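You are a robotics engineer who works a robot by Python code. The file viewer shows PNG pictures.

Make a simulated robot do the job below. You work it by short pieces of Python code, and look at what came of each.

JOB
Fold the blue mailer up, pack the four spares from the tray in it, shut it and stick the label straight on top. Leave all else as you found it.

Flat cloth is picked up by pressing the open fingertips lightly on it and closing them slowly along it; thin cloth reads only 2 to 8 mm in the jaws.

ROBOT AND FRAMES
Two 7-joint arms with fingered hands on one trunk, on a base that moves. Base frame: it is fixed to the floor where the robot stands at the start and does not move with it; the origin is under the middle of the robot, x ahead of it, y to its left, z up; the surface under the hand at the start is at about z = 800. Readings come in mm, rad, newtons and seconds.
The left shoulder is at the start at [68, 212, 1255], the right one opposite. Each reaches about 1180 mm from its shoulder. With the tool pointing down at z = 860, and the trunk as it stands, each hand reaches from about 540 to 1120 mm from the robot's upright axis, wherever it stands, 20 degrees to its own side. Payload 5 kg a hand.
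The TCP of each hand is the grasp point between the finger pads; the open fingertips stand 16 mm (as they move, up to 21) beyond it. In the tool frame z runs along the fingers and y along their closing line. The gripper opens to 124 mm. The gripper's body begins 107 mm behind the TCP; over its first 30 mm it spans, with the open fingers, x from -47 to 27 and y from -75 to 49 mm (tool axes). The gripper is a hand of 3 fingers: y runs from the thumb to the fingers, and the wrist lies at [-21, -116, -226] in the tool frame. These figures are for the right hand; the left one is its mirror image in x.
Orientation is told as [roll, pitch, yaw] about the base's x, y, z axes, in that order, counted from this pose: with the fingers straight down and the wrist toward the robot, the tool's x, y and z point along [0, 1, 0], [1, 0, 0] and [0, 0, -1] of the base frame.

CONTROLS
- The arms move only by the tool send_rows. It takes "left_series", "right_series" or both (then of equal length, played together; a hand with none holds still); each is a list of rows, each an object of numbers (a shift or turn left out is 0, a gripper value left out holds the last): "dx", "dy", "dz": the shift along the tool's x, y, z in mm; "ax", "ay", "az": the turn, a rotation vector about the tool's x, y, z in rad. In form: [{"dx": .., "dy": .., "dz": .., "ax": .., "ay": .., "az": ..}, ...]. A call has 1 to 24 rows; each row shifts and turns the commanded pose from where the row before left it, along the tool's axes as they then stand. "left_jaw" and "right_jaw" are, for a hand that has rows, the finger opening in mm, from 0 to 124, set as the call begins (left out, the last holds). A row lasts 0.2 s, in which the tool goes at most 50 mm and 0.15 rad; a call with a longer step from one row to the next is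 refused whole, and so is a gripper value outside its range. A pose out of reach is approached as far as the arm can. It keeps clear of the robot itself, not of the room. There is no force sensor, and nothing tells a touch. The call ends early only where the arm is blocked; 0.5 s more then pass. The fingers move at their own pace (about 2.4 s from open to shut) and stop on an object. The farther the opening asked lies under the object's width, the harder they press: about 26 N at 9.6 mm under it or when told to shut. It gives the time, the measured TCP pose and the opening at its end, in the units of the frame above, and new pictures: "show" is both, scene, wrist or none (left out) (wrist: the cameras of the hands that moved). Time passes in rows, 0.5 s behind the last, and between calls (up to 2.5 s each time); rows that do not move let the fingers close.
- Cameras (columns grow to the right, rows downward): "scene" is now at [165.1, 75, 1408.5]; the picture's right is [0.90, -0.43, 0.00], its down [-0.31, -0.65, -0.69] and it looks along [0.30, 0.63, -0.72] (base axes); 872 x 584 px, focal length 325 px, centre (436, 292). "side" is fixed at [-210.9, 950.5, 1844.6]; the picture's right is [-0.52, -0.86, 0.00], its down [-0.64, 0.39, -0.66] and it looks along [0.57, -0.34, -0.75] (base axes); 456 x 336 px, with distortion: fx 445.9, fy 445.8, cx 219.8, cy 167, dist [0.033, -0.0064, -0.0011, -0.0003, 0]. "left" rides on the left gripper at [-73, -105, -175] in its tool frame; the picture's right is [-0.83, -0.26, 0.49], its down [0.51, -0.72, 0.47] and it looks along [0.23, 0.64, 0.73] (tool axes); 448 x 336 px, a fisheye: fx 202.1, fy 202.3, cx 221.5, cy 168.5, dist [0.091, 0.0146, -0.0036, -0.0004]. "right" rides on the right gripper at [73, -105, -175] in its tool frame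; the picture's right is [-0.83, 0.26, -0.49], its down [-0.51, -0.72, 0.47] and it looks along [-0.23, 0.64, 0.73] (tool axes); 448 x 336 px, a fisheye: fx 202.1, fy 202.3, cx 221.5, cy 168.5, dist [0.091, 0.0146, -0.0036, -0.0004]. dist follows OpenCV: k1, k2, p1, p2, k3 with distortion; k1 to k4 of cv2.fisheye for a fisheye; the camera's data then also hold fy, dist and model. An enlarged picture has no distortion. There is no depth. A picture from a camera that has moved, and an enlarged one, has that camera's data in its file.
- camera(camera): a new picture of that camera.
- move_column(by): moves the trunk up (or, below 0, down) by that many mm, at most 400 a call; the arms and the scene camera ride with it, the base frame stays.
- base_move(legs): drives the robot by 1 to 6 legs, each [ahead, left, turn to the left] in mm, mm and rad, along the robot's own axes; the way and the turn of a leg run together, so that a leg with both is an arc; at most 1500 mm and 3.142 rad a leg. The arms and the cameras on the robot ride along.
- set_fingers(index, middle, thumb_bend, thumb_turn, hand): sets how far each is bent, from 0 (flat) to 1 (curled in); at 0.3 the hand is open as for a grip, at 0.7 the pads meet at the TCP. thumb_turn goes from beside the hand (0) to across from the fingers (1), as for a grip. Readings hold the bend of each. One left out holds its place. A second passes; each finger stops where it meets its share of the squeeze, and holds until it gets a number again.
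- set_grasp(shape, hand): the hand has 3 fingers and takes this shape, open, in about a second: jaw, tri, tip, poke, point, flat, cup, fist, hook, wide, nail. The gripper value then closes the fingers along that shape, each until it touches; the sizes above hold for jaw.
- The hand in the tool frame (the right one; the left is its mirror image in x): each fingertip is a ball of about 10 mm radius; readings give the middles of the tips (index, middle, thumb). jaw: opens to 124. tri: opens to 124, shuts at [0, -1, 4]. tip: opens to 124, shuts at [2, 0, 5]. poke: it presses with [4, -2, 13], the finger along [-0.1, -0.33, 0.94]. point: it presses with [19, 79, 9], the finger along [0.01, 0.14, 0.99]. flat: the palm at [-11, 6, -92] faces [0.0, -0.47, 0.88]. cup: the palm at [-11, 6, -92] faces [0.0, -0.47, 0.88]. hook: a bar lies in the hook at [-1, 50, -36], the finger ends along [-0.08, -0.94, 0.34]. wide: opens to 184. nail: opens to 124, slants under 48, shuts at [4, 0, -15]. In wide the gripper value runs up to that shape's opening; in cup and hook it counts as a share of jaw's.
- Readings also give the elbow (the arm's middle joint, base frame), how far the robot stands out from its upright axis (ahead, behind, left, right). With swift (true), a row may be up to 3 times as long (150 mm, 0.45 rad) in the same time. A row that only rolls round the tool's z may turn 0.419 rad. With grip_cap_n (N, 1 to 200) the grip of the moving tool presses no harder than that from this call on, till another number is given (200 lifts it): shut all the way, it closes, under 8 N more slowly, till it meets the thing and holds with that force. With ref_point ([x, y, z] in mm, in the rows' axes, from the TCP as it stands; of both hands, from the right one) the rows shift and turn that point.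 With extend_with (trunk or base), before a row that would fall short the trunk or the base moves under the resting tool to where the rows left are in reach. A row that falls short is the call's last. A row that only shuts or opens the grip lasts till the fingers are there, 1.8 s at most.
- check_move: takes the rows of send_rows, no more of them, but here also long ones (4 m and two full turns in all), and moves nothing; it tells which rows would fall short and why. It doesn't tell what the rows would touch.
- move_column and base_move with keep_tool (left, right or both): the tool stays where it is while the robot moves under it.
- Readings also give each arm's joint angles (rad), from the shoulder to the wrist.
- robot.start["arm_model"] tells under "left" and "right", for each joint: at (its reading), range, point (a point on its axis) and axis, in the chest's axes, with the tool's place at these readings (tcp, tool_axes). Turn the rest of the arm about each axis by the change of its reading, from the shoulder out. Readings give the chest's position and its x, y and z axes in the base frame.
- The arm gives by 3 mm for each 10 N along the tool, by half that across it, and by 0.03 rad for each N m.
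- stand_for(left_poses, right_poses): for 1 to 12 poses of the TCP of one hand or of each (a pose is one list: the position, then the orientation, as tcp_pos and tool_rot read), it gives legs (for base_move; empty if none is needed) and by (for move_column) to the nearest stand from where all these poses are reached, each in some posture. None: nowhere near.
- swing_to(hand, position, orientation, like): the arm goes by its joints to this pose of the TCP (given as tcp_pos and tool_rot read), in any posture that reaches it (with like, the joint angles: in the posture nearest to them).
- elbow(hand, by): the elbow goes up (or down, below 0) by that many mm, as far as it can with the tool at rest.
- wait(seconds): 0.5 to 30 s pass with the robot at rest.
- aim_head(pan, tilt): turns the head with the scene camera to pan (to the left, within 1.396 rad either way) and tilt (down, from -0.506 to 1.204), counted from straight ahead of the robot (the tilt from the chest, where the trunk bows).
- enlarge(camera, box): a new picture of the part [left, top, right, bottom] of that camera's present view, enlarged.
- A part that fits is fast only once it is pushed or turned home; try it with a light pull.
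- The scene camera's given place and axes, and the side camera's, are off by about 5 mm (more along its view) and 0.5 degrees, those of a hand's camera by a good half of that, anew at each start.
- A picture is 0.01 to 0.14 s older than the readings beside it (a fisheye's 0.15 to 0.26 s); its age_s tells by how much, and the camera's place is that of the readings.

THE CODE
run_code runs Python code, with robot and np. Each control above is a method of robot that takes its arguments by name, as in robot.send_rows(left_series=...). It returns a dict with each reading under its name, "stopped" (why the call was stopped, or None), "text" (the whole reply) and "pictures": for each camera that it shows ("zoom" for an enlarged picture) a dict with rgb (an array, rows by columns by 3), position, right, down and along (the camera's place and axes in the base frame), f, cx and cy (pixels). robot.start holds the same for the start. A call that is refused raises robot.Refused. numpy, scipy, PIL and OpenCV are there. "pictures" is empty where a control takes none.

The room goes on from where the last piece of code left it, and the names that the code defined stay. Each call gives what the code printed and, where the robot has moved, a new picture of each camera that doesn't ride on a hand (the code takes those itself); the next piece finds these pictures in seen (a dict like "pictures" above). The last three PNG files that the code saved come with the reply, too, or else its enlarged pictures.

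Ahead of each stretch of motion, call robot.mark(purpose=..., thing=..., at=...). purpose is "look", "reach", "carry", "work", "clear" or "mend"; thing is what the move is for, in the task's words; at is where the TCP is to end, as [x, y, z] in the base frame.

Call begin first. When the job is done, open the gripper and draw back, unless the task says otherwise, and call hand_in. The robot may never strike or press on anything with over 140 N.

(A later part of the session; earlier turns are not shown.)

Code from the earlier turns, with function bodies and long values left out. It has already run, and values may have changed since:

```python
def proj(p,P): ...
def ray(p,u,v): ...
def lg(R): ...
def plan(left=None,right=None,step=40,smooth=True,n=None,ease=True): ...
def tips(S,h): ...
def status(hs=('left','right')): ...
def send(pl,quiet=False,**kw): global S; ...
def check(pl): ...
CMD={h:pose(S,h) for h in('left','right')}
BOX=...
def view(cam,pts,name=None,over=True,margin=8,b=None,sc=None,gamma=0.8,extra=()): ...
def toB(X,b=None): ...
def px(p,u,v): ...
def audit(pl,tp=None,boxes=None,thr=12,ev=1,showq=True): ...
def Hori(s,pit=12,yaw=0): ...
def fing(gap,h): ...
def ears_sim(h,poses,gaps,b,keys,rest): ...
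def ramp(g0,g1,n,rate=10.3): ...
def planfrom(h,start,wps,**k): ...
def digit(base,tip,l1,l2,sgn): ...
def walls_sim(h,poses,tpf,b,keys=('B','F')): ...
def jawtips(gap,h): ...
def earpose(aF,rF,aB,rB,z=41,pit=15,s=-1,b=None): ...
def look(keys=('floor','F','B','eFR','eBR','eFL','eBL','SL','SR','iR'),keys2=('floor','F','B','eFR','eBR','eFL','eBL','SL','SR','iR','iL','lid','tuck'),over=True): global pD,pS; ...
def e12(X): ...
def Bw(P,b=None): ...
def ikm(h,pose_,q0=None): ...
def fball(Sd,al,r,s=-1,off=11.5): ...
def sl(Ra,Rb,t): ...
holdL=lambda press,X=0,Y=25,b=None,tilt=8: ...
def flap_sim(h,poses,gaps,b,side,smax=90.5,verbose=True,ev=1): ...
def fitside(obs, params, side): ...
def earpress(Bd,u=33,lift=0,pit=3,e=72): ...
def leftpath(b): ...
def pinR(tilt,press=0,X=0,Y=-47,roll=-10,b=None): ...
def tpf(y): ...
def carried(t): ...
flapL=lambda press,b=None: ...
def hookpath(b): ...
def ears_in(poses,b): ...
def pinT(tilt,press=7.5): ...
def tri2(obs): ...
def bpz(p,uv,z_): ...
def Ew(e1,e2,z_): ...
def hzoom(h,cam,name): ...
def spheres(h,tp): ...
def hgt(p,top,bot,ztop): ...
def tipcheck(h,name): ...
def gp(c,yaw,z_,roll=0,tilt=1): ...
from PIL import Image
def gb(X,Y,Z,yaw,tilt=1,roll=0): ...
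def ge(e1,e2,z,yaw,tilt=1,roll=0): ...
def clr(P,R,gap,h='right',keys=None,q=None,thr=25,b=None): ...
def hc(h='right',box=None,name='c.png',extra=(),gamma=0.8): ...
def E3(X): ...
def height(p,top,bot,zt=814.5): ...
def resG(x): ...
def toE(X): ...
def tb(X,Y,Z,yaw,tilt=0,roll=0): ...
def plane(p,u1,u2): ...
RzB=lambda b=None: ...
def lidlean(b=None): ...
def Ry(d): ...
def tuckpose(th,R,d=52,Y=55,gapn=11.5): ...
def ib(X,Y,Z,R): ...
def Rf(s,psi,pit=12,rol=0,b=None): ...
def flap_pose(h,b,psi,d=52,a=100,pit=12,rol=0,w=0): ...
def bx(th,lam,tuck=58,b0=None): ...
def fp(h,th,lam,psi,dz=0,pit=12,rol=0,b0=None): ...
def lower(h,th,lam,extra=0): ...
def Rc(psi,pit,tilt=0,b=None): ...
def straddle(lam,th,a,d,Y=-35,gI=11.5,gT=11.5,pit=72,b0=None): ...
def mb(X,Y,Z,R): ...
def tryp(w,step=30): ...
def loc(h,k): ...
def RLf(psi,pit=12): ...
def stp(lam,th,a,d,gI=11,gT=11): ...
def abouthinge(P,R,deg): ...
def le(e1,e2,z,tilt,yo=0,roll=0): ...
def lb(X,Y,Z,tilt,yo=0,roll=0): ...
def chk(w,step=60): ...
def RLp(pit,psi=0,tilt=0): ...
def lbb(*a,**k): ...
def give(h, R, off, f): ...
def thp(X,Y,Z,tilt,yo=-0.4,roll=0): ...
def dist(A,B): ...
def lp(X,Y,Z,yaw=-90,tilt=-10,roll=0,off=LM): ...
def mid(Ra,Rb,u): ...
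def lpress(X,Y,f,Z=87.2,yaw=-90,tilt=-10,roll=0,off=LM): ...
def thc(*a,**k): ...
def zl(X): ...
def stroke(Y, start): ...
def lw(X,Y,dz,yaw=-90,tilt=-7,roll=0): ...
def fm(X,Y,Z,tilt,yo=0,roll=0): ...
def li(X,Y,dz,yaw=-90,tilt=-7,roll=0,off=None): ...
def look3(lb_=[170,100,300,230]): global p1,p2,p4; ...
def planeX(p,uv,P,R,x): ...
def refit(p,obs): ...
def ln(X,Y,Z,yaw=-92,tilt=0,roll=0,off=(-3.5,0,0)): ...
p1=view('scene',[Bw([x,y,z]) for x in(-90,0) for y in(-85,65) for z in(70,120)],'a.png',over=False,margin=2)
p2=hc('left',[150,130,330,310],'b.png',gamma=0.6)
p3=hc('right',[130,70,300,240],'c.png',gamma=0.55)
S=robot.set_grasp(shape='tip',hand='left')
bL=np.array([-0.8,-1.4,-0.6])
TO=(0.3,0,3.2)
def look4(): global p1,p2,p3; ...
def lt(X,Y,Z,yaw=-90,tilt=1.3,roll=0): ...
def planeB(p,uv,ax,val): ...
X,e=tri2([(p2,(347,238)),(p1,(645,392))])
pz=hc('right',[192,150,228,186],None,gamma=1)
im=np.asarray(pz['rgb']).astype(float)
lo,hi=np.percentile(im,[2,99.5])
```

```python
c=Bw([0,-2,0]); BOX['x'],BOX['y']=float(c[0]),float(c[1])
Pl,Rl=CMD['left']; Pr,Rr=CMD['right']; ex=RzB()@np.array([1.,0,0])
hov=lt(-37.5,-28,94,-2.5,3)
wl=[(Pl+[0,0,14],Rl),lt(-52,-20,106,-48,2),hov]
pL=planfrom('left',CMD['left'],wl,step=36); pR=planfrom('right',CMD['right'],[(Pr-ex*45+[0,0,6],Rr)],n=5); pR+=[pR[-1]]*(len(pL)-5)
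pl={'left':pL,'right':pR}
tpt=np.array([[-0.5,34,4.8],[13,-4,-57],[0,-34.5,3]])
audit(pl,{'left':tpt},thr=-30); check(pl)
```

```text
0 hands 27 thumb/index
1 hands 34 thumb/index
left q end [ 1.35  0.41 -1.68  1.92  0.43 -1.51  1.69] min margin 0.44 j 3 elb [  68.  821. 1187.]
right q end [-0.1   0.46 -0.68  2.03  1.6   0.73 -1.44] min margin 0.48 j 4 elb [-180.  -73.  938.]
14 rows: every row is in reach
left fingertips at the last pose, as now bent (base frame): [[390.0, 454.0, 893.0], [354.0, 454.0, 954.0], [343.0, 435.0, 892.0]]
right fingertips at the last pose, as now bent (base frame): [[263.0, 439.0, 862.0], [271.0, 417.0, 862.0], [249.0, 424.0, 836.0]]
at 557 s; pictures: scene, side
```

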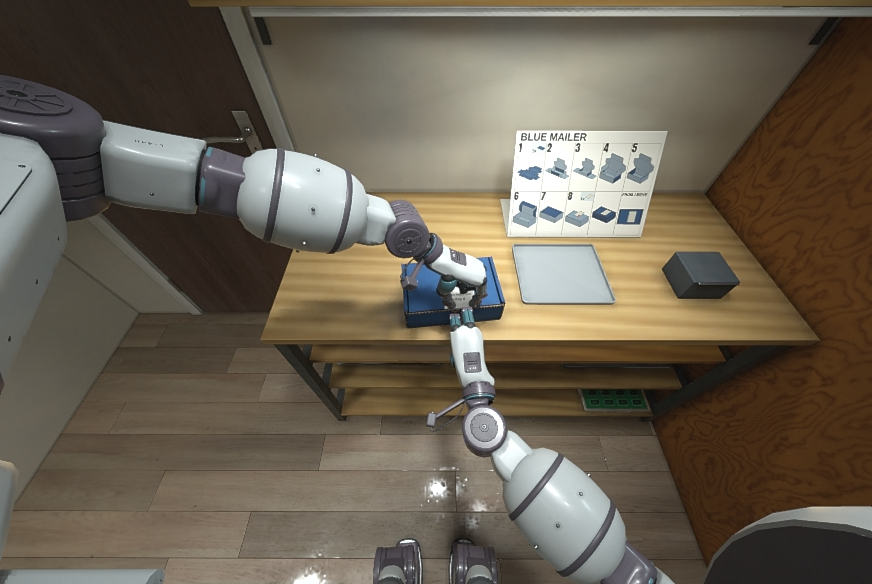

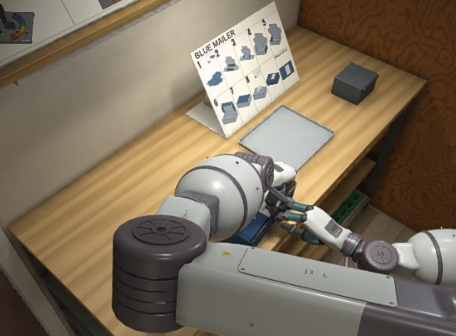

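```python
import inspect
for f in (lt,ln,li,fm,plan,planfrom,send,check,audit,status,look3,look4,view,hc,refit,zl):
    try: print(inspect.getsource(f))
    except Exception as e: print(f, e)
status()
print(BOX)
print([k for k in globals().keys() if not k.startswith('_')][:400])
```

```text
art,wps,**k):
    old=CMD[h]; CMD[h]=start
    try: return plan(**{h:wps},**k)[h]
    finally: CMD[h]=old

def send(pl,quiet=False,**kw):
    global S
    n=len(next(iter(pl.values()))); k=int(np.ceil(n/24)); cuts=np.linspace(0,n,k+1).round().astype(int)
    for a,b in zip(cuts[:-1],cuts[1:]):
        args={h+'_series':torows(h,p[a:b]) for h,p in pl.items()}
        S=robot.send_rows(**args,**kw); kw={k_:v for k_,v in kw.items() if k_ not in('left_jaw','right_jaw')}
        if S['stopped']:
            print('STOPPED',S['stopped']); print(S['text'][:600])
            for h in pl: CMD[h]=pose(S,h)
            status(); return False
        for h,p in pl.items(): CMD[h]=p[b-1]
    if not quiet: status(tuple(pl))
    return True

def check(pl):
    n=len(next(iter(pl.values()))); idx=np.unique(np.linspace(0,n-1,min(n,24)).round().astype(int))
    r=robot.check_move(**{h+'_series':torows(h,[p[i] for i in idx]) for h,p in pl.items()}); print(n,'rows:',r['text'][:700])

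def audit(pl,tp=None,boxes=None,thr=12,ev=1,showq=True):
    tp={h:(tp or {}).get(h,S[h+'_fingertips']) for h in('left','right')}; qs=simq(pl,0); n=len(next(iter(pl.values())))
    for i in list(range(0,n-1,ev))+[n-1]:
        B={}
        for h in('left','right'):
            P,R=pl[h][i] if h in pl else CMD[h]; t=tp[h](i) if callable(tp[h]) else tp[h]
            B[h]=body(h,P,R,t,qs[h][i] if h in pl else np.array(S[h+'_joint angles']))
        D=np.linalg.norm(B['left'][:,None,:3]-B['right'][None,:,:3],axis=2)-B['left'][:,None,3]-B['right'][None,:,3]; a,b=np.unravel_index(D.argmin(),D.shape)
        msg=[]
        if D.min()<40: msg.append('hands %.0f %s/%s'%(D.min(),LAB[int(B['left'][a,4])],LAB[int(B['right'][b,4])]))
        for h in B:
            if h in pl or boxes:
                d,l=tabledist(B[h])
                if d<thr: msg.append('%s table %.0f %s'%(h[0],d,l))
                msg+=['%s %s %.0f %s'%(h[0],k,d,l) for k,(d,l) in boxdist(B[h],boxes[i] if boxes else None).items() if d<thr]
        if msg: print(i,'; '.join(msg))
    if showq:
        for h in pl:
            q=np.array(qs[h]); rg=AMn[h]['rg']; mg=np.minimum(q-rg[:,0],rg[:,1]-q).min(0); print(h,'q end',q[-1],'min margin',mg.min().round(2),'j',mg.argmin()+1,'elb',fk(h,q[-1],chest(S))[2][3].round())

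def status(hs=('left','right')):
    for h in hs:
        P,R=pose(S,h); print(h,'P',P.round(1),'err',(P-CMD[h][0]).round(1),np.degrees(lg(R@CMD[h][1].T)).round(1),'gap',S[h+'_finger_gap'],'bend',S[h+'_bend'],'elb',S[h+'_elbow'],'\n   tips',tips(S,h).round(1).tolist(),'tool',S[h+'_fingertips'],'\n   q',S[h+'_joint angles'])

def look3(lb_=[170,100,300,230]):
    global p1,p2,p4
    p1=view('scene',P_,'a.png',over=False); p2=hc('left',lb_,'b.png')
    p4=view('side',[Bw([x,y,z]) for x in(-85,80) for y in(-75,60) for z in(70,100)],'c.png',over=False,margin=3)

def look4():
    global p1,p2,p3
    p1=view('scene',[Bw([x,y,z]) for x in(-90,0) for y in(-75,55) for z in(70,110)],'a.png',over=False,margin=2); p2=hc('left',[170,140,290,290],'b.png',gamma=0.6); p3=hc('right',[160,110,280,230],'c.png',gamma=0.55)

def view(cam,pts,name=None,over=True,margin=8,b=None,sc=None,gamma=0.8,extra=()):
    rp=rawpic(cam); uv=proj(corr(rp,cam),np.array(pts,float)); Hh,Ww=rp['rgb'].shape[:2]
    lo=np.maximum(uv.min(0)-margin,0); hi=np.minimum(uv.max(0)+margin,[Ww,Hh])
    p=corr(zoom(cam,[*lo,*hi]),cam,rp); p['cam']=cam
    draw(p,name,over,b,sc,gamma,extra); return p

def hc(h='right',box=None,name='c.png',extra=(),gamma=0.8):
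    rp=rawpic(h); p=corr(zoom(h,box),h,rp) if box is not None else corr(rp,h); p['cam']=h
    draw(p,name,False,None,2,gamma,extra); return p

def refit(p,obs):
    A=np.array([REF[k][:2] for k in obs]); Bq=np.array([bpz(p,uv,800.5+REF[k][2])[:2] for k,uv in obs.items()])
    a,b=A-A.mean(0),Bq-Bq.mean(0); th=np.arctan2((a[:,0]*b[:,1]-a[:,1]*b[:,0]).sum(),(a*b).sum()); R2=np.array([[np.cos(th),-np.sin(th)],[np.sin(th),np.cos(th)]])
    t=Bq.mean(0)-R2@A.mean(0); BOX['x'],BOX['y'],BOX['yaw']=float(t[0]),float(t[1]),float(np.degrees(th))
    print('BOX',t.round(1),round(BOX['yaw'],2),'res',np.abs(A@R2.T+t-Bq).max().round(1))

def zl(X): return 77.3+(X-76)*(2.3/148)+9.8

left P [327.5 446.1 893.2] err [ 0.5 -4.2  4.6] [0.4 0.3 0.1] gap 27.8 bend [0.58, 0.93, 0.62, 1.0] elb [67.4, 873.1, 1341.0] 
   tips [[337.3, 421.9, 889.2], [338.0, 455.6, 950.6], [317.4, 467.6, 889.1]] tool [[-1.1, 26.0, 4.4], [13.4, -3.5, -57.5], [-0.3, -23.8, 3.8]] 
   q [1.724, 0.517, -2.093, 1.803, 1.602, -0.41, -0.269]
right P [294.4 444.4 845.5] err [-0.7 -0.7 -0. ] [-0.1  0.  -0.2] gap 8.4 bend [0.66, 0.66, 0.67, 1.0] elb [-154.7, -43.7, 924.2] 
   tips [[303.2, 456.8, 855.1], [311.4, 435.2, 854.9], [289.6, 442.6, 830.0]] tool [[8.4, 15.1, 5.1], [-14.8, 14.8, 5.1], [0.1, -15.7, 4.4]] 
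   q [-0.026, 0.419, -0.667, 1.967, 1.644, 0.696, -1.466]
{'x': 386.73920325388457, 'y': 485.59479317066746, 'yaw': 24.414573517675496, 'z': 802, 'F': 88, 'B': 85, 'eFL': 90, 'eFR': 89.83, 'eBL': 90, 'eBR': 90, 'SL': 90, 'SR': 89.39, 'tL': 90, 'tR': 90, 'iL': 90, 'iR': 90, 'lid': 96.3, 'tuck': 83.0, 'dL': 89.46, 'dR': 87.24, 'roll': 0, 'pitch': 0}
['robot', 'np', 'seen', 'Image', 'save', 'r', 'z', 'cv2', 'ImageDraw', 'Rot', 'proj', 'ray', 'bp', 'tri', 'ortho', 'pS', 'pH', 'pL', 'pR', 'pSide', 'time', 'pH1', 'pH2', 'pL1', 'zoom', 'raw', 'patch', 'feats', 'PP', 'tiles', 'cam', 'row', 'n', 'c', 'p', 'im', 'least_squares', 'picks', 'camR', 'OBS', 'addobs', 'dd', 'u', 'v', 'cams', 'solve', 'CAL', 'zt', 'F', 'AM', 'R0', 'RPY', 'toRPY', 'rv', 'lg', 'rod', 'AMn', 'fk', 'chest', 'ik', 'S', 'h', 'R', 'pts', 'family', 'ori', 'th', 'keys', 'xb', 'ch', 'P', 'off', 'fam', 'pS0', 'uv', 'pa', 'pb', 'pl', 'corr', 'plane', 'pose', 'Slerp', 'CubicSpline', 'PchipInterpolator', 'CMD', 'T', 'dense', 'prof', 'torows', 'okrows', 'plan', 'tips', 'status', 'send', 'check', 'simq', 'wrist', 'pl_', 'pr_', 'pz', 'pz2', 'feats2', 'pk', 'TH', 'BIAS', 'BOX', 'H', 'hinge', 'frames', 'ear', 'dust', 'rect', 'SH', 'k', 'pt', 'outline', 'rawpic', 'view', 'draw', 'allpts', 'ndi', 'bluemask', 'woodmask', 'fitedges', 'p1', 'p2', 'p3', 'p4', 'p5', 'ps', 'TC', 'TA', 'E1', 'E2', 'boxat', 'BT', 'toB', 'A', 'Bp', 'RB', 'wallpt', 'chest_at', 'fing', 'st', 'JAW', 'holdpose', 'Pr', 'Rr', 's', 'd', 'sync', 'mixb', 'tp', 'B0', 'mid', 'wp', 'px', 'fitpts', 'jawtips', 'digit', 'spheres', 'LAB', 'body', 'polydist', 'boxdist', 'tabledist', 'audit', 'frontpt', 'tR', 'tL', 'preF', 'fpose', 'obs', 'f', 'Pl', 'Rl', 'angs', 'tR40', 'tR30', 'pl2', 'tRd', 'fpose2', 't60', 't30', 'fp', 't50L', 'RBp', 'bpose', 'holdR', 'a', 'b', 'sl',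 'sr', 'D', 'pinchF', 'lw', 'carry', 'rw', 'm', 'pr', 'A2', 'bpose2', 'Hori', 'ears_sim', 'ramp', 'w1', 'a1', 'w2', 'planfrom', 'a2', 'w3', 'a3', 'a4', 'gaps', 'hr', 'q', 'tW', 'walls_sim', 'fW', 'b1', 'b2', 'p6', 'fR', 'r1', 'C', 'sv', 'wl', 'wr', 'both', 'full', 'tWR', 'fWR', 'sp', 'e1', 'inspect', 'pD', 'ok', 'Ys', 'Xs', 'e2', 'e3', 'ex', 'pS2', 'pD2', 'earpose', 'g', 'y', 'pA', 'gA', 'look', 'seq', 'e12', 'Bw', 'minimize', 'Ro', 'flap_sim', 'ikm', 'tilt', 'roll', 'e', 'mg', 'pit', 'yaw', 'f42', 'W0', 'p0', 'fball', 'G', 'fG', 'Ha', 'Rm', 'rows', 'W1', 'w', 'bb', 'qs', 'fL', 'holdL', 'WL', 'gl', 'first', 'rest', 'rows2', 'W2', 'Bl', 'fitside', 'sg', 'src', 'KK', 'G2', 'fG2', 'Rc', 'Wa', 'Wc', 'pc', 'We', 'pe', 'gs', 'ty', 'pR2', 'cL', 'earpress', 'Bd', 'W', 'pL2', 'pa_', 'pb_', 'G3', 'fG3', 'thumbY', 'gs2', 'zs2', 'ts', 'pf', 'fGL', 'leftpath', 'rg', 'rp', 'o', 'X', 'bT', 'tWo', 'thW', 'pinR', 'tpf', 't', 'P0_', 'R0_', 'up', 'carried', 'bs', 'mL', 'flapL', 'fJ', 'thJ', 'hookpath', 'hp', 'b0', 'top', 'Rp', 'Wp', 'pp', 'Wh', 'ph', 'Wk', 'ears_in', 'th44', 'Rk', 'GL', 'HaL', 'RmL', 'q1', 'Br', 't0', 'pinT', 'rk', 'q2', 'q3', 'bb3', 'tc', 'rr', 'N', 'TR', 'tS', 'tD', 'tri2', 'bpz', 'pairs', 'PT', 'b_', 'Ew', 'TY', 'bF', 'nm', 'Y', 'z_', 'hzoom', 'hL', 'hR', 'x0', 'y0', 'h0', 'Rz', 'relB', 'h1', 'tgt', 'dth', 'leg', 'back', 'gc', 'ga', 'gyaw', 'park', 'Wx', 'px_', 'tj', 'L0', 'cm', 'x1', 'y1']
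at 557 s; pictures: none, as the robot has not moved
```

```python
look4()
```

```text
at 557 s; pictures: a.png, b.png, c.png
```

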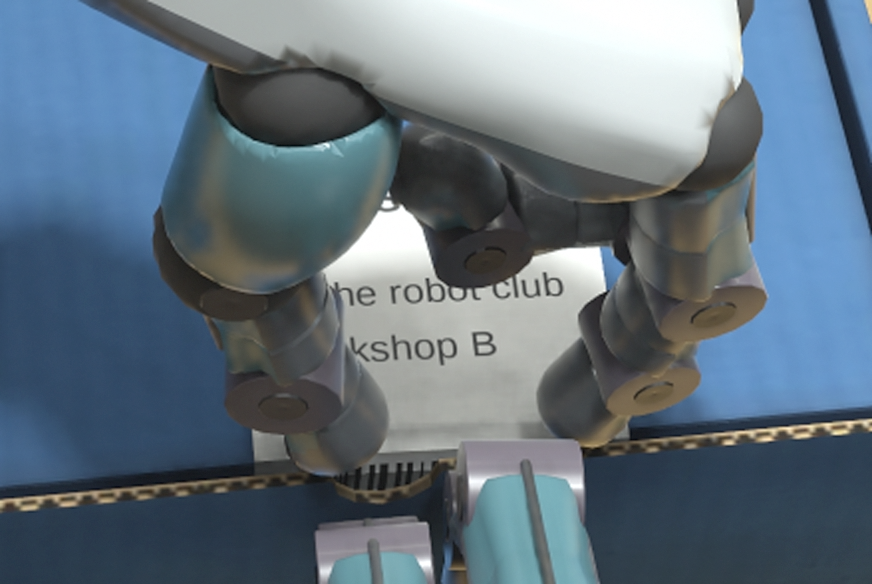

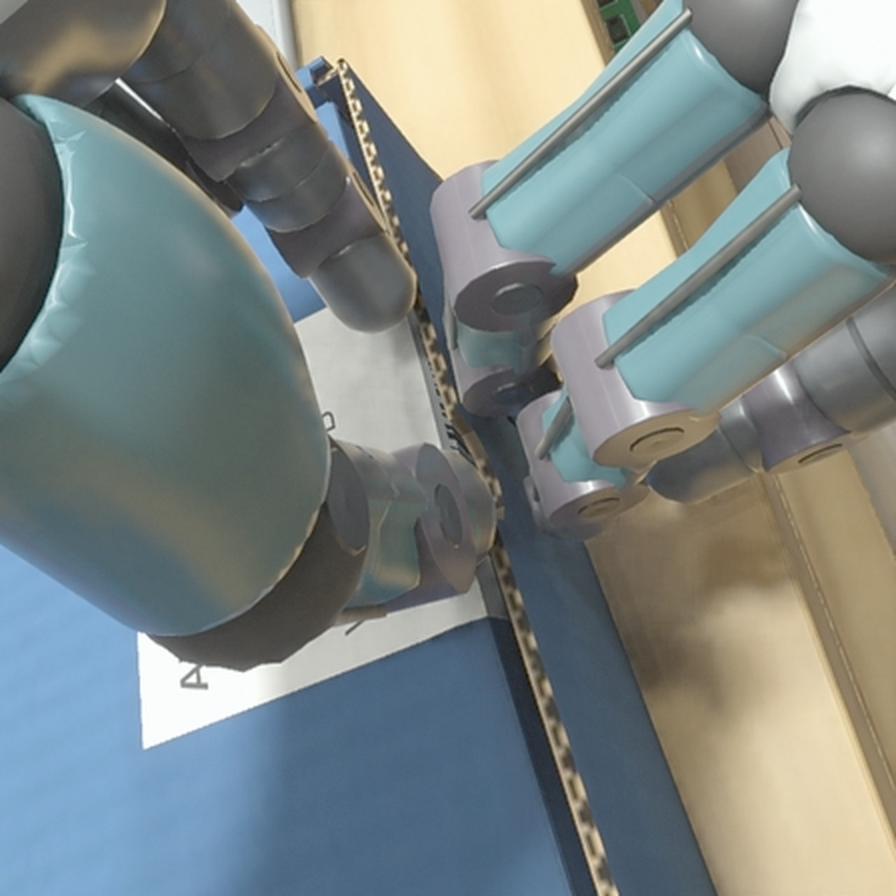

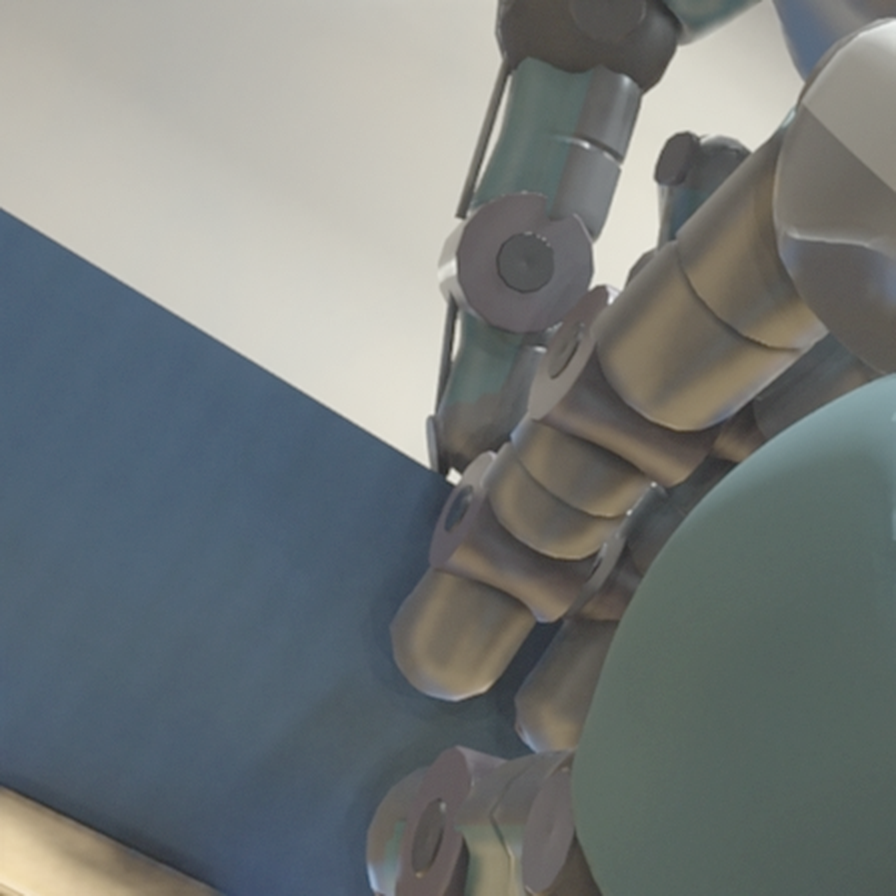

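```python
print({h:len(p) for h,p in pl.items()}); print(toB(pl['left'][-1][0]),toB(hov[0]), toB(pl['right'][-1][0]), toB(CMD['right'][0]))
check(pl); audit(pl,thr=3)
print(TO, bL)
```

```text
{'left': 14, 'right': 14}
[-36.37 -27.35  97.8 ] [-36.37 -27.35  97.8 ] [-145.24    0.98   51.03] [-100.24    0.98   45.03]
14 rows: every row is in reach
left fingertips at the last pose, as now bent (base frame): [[390.0, 454.0, 893.0], [354.0, 454.0, 954.0], [343.0, 435.0, 892.0]]
right fingertips at the last pose, as now bent (base frame): [[263.0, 439.0, 862.0], [271.0, 417.0, 862.0], [249.0, 424.0, 836.0]]
0 hands 24 thumb/index
1 hands 32 thumb/index
left q end [ 1.35  0.41 -1.68  1.92  0.43 -1.51  1.69] min margin 0.44 j 3 elb [  68.  821. 1187.]
right q end [-0.1   0.46 -0.68  2.03  1.6   0.73 -1.44] min margin 0.48 j 4 elb [-180.  -73.  938.]
(0.3, 0, 3.2) [-0.8 -1.4 -0.6]
at 557 s; pictures: scene, side
```

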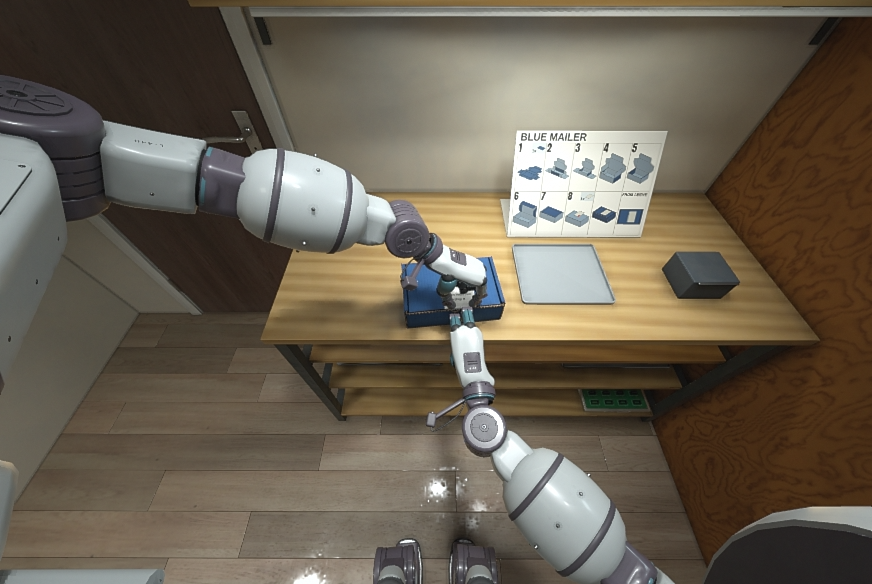

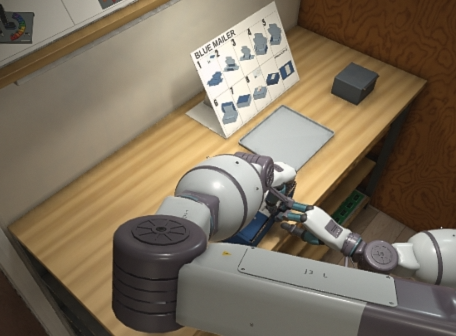

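```python
robot.mark(purpose='mend',thing='label',at=hov[0].round().tolist())
send(pl,left_jaw=48)
print(toB(tips(S,'left')).round(1))
p1=view('scene',[Bw([x,y,z]) for x in(-90,20) for y in(-80,55) for z in(70,110)],'a.png',over=False,margin=2)
p2=hc('left',[170,100,300,230],'b.png',gamma=0.7); p3=hc('right',None,'c.png',gamma=0.6)
```

```text
left P [366.2 446.  897.8] err [ 1.3  0.3 -0.5] [-0.1  0.  -0.1] gap 48.0 bend [0.53, 0.93, 0.54, 1.0] elb [69.0, 823.5, 1184.1] 
   tips [[397.7, 458.4, 894.2], [355.2, 456.2, 955.0], [333.7, 433.0, 892.3]] tool [[-0.2, 33.6, 5.3], [13.4, -3.5, -57.5], [0.0, -35.3, 3.7]] 
   q [1.353, 0.415, -1.684, 1.923, 0.431, -1.513, 1.693]
right P [255.5 425.7 852.1] err [ 1.4 -0.8  0.6] [-0.1  0.  -0.2] gap 8.4 bend [0.66, 0.66, 0.67, 1.0] elb [-176.9, -72.1, 936.5] 
   tips [[264.3, 438.1, 861.7], [272.5, 416.5, 861.5], [250.7, 423.9, 836.6]] tool [[8.4, 15.1, 5.1], [-14.8, 14.8, 5.1], [0.1, -15.7, 4.4]] 
   q [-0.098, 0.461, -0.686, 2.042, 1.606, 0.738, -1.454]
[[ -1.3 -29.3  93.7]
 [-40.9 -13.8 154.5]
 [-70.1 -26.   91.8]]
at 561 s; pictures: scene, side, a.png, b.png, c.png
```

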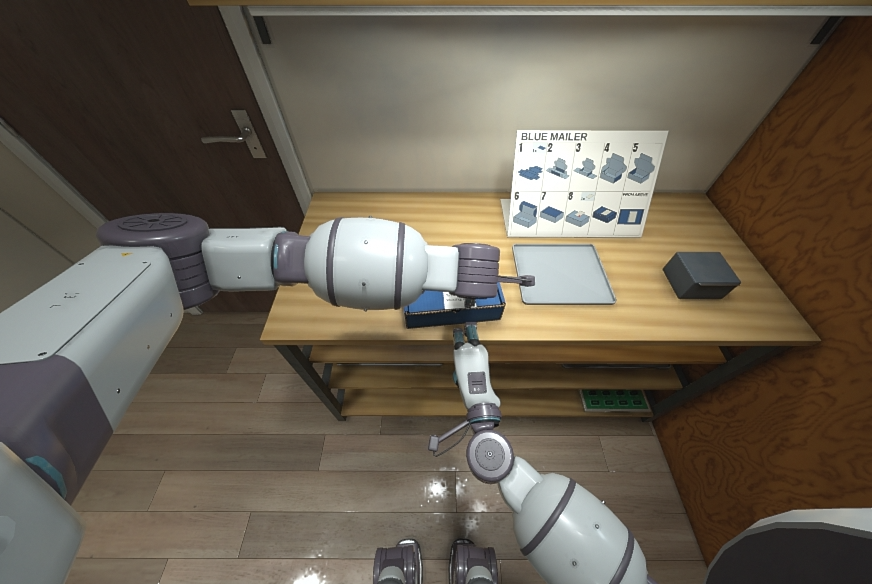

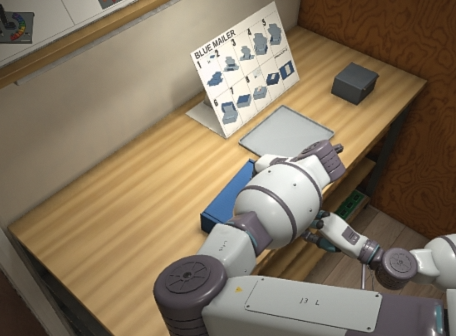

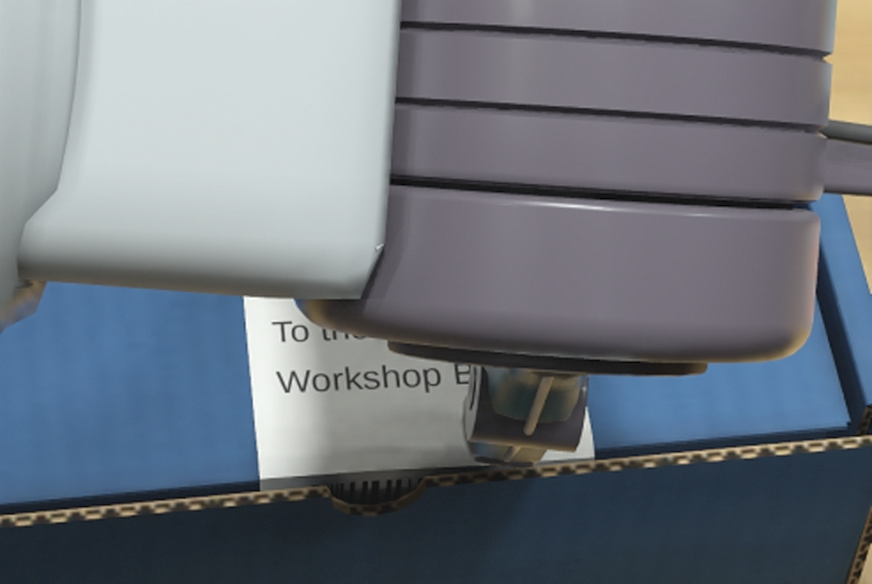

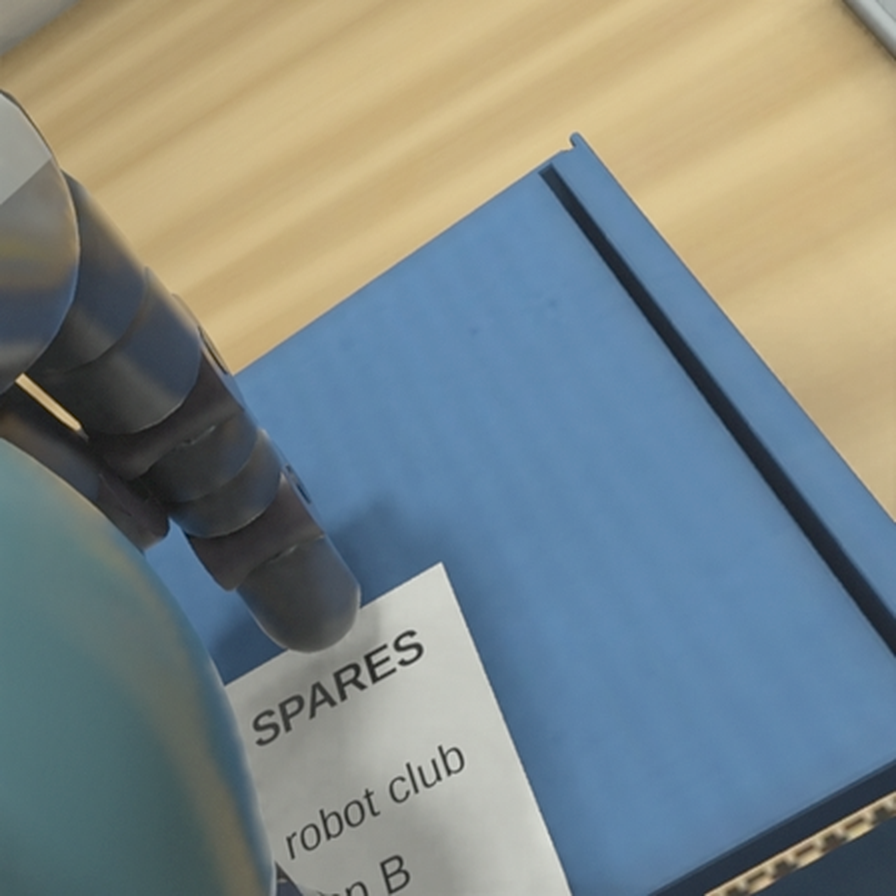

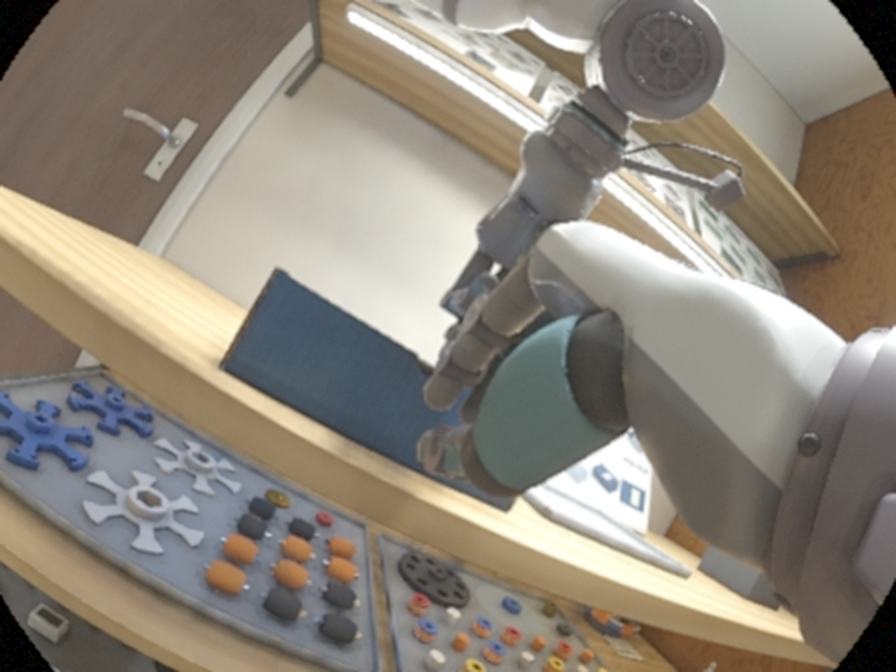

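```python
p1=view('scene',[Bw([x,y,z]) for x in(-88,-65) for y in(-55,-5) for z in(72,95)],'a.png',over=False,margin=1,gamma=0.6)
p2=hc('left',[190,170,310,300],'b.png',gamma=0.6)
for nm,X in dict(thumbnail=[-76.5,-26,79.8],foldR=[-75.5,-48.6,75.7],wall=[-80,-26,75],wall2=[-80,-48,75],fold=[-75,-26,75.7],farR=[0.2,-53.3,76.9]).items():
    print(nm,proj(p1,np.array([Bw(X)])).round(),proj(p2,np.array([Bw(X)])).round())
```

```text
thumbnail [[414. 314.]] [[173. 241.]]
foldR [[559. 310.]] [[237. 210.]]
wall [[415. 352.]] [[183. 255.]]
wall2 [[561. 338.]] [[241. 224.]]
fold [[410. 321.]] [[177. 239.]]
farR [[500. -91.]] [[172.  32.]]
at 561 s; pictures: a.png, b.png
```

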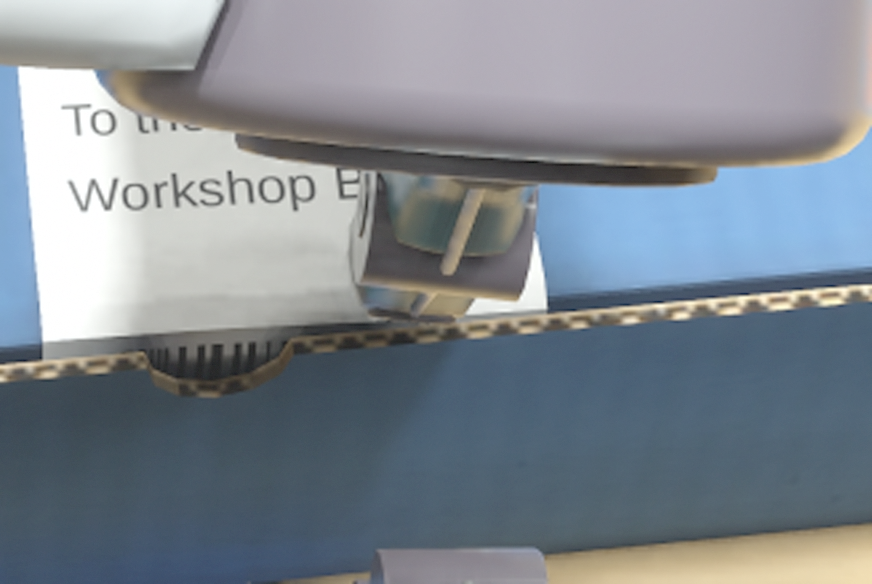

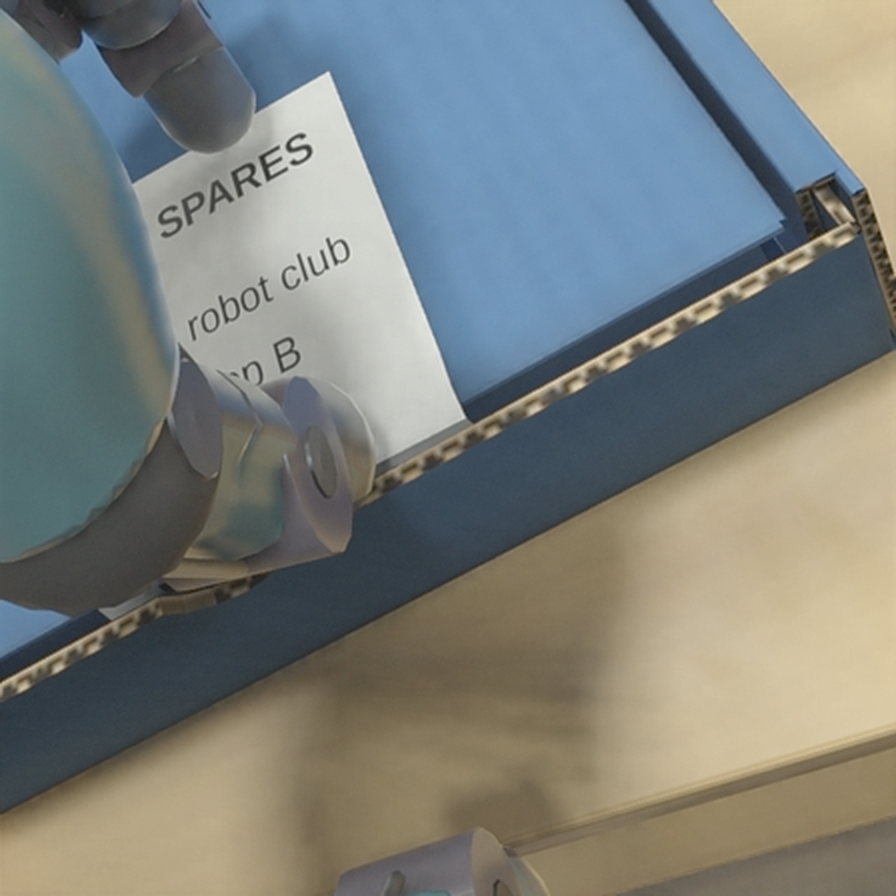

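```python
a=lt(-37.0,-28,87.5,-2.5,3); b=lt(-39.0,-28,84.0,-2.5,3)
pl=plan(left=[a,b],n=5)
robot.mark(purpose='mend',thing='label',at=b[0].round().tolist())
send(pl)
print(toB(tips(S,'left')+bL).round(1))
p1=view('scene',[Bw([x,y,z]) for x in(-88,-65) for y in(-55,-5) for z in(72,95)],'a.png',over=False,margin=1,gamma=0.6)
p2=hc('left',[190,170,290,270],'b.png',gamma=0.6)
```

```text
left P [363.3 444.4 894.2] err [-0.3 -0.6  5.9] [-0.5  0.8 -0.4] gap 45.9 bend [0.53, 0.93, 0.55, 1.0] elb [68.0, 820.9, 1183.4] 
   tips [[394.8, 456.6, 890.1], [353.1, 455.0, 951.5], [331.9, 432.8, 889.9]] tool [[-0.2, 33.6, 5.3], [13.4, -3.5, -57.5], [0.8, -33.6, 3.1]] 
   q [1.346, 0.414, -1.679, 1.916, 0.438, -1.503, 1.684]
[[ -6.  -30.7  89. ]
 [-44.6 -14.9 150.4]
 [-73.1 -26.3  88.8]]
at 562 s; pictures: scene, side, a.png, b.png
```

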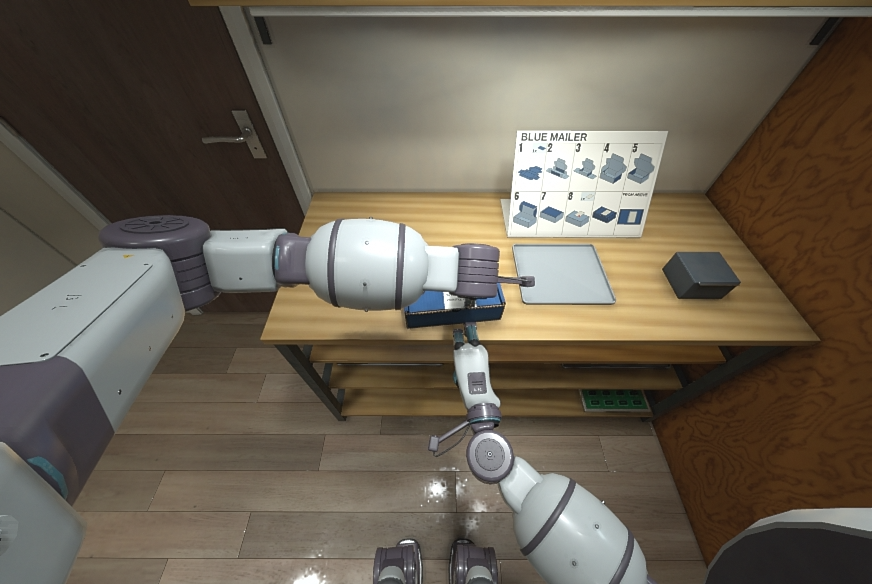

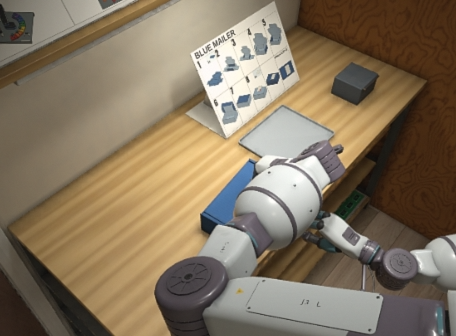

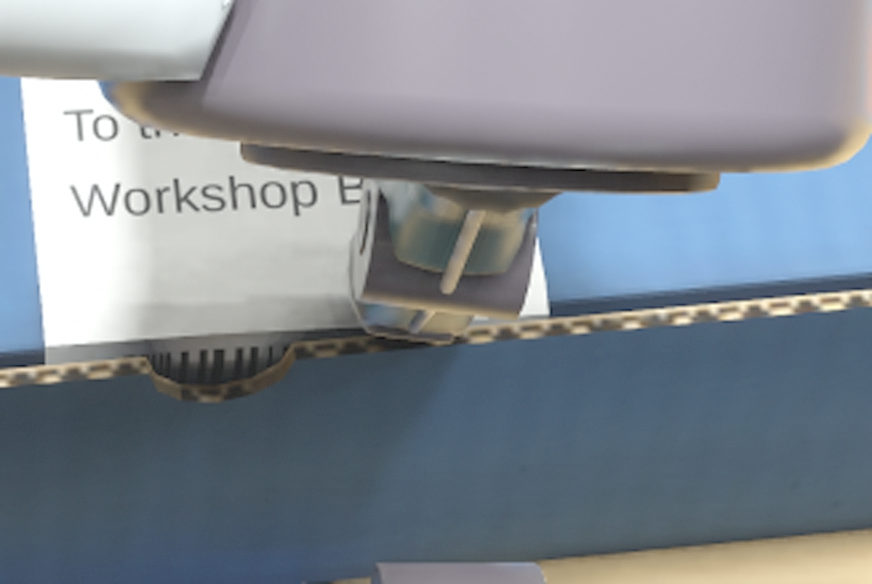

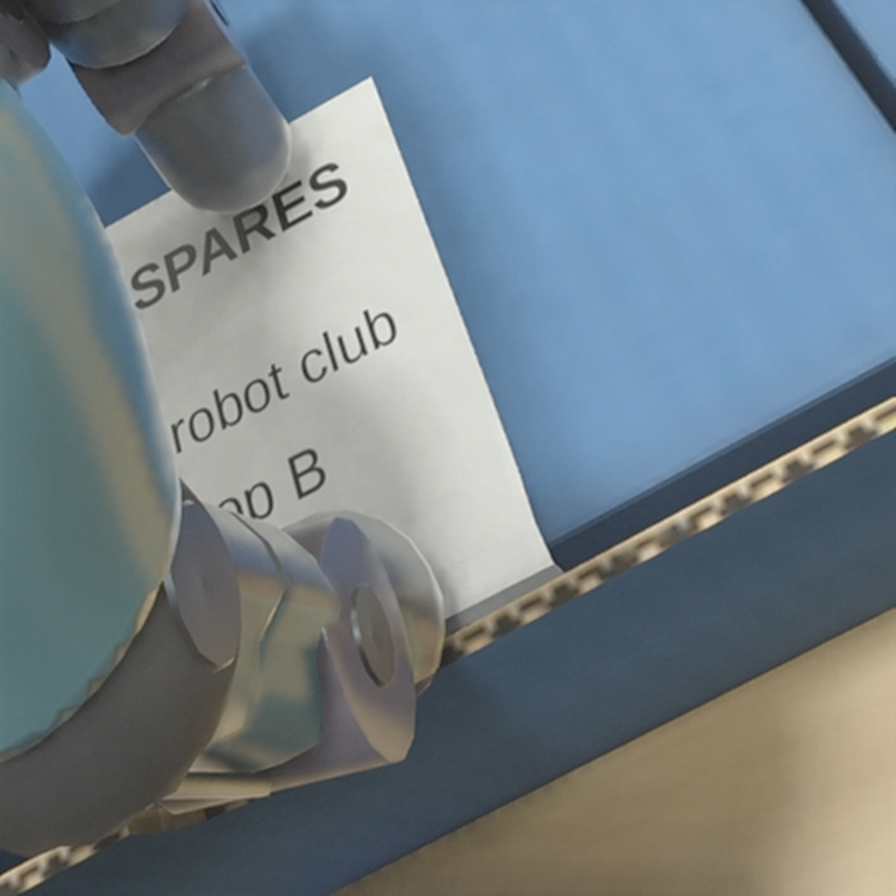

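```python
a=lt(-37.0,-28,90.5,-2.5,3); b=lt(-35.6,-28,90.5,-2.5,3.3); c=lt(-35.6,-28,85.5,-2.5,3.5)
pl={'left':[a,b,lt(-35.6,-28,88,-2.5,3.4),c]}
robot.mark(purpose='mend',thing='label',at=c[0].round().tolist())
send(pl)
print(toB(tips(S,'left')+bL).round(1))
p1=view('scene',[Bw([x,y,z]) for x in(-88,-65) for y in(-55,-5) for z in(72,95)],'a.png',over=False,margin=1,gamma=0.6)
p2=hc('left',[190,170,290,270],'b.png',gamma=0.6)
```

```text
left P [366.5 444.5 894.8] err [-0.1 -1.9  5. ] [-0.4  0.3 -0.1] gap 47.8 bend [0.53, 0.93, 0.54, 1.0] elb [69.4, 824.1, 1180.0] 
   tips [[398.0, 456.9, 891.3], [355.4, 454.7, 952.0], [333.3, 431.6, 888.9]] tool [[-0.2, 33.6, 5.3], [13.4, -3.5, -57.5], [0.4, -35.9, 4.0]] 
   q [1.342, 0.414, -1.677, 1.916, 0.424, -1.508, 1.686]
[[ -2.9 -31.7  90.2]
 [-42.6 -16.1 150.9]
 [-72.3 -28.   87.8]]
at 563 s; pictures: scene, side, a.png, b.png
```

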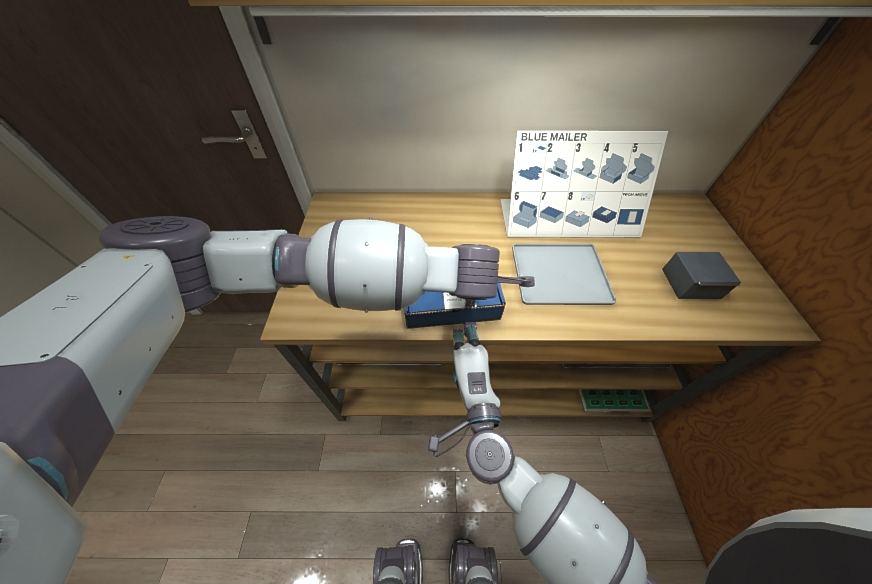

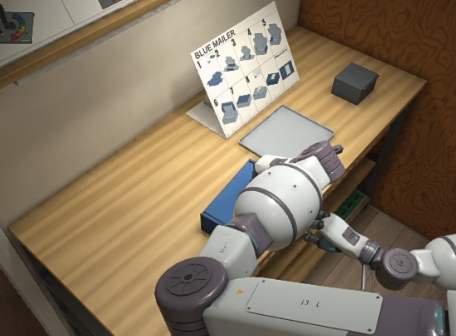

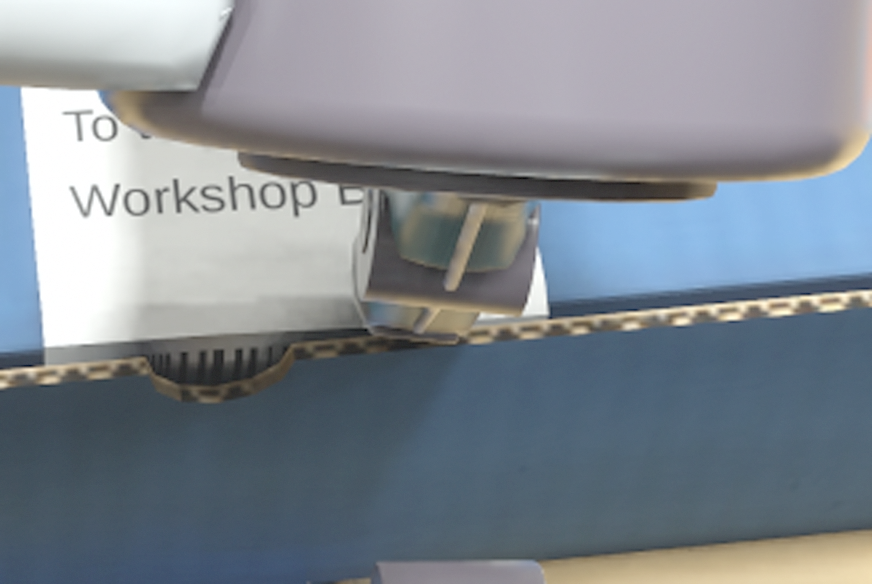

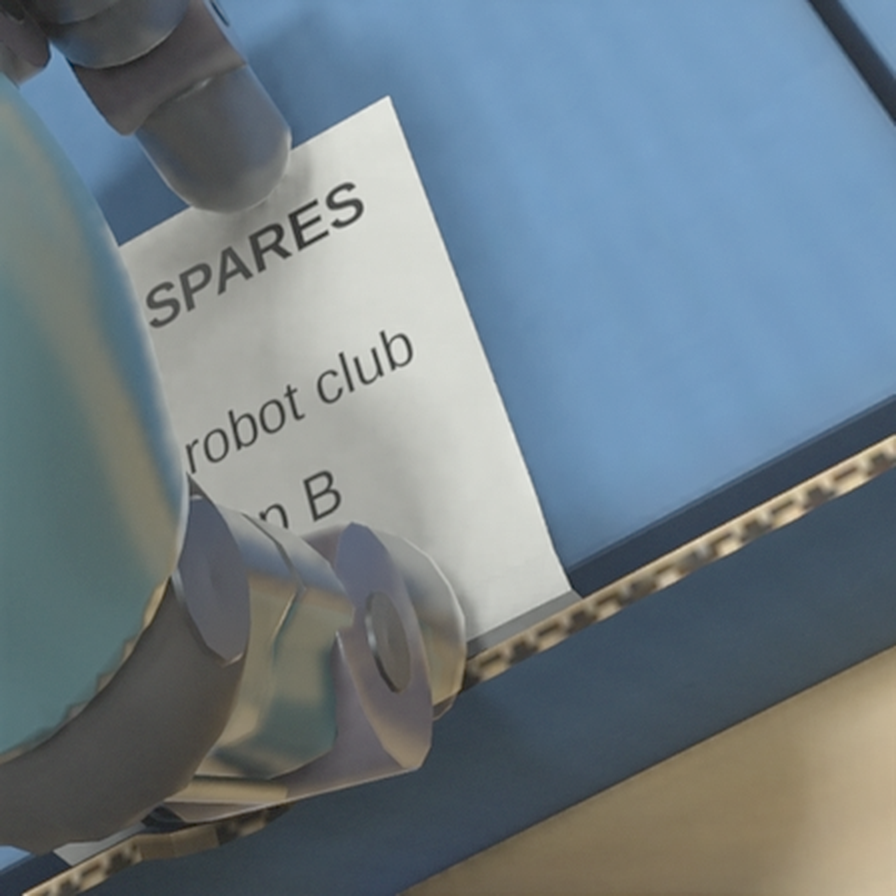

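```python
a=lt(-35.6,-28,93,-2.5,3.2); b=lt(-35.0,-15,94.5,-2.5,3); c=lt(-34.8,-3,92.5,-2.5,2.8)
pl=plan(left=[a,b,c],n=6)
robot.mark(purpose='mend',thing='label',at=c[0].round().tolist())
send({'left':pl['left'][:2]},quiet=True); send({'left':pl['left'][2:]},left_jaw=40)
print(toB(tips(S,'left')+bL).round(1))
p1=view('scene',[Bw([x,y,z]) for x in(-88,-65) for y in(-35,25) for z in(72,95)],'a.png',over=False,margin=1,gamma=0.6)
p2=hc('left',[190,170,290,270],'b.png',gamma=0.6)
```

```text
left P [356.9 469.7 895.6] err [-0.2  0.2 -1.2] [-0.  -0.3 -0. ] gap 38.7 bend [0.56, 0.93, 0.57, 1.0] elb [54.1, 842.5, 1190.0] 
   tips [[385.0, 479.5, 892.0], [345.8, 479.8, 952.8], [328.8, 458.2, 890.9]] tool [[-1.4, 29.5, 5.2], [13.4, -3.5, -57.5], [-0.2, -30.6, 3.1]] 
   q [1.356, 0.466, -1.691, 1.955, 0.426, -1.494, 1.688]
[[ -5.4  -5.8  90.9]
 [-41.   10.7 151.7]
 [-65.4  -1.9  89.8]]
at 566 s; pictures: scene, side, a.png, b.png
```

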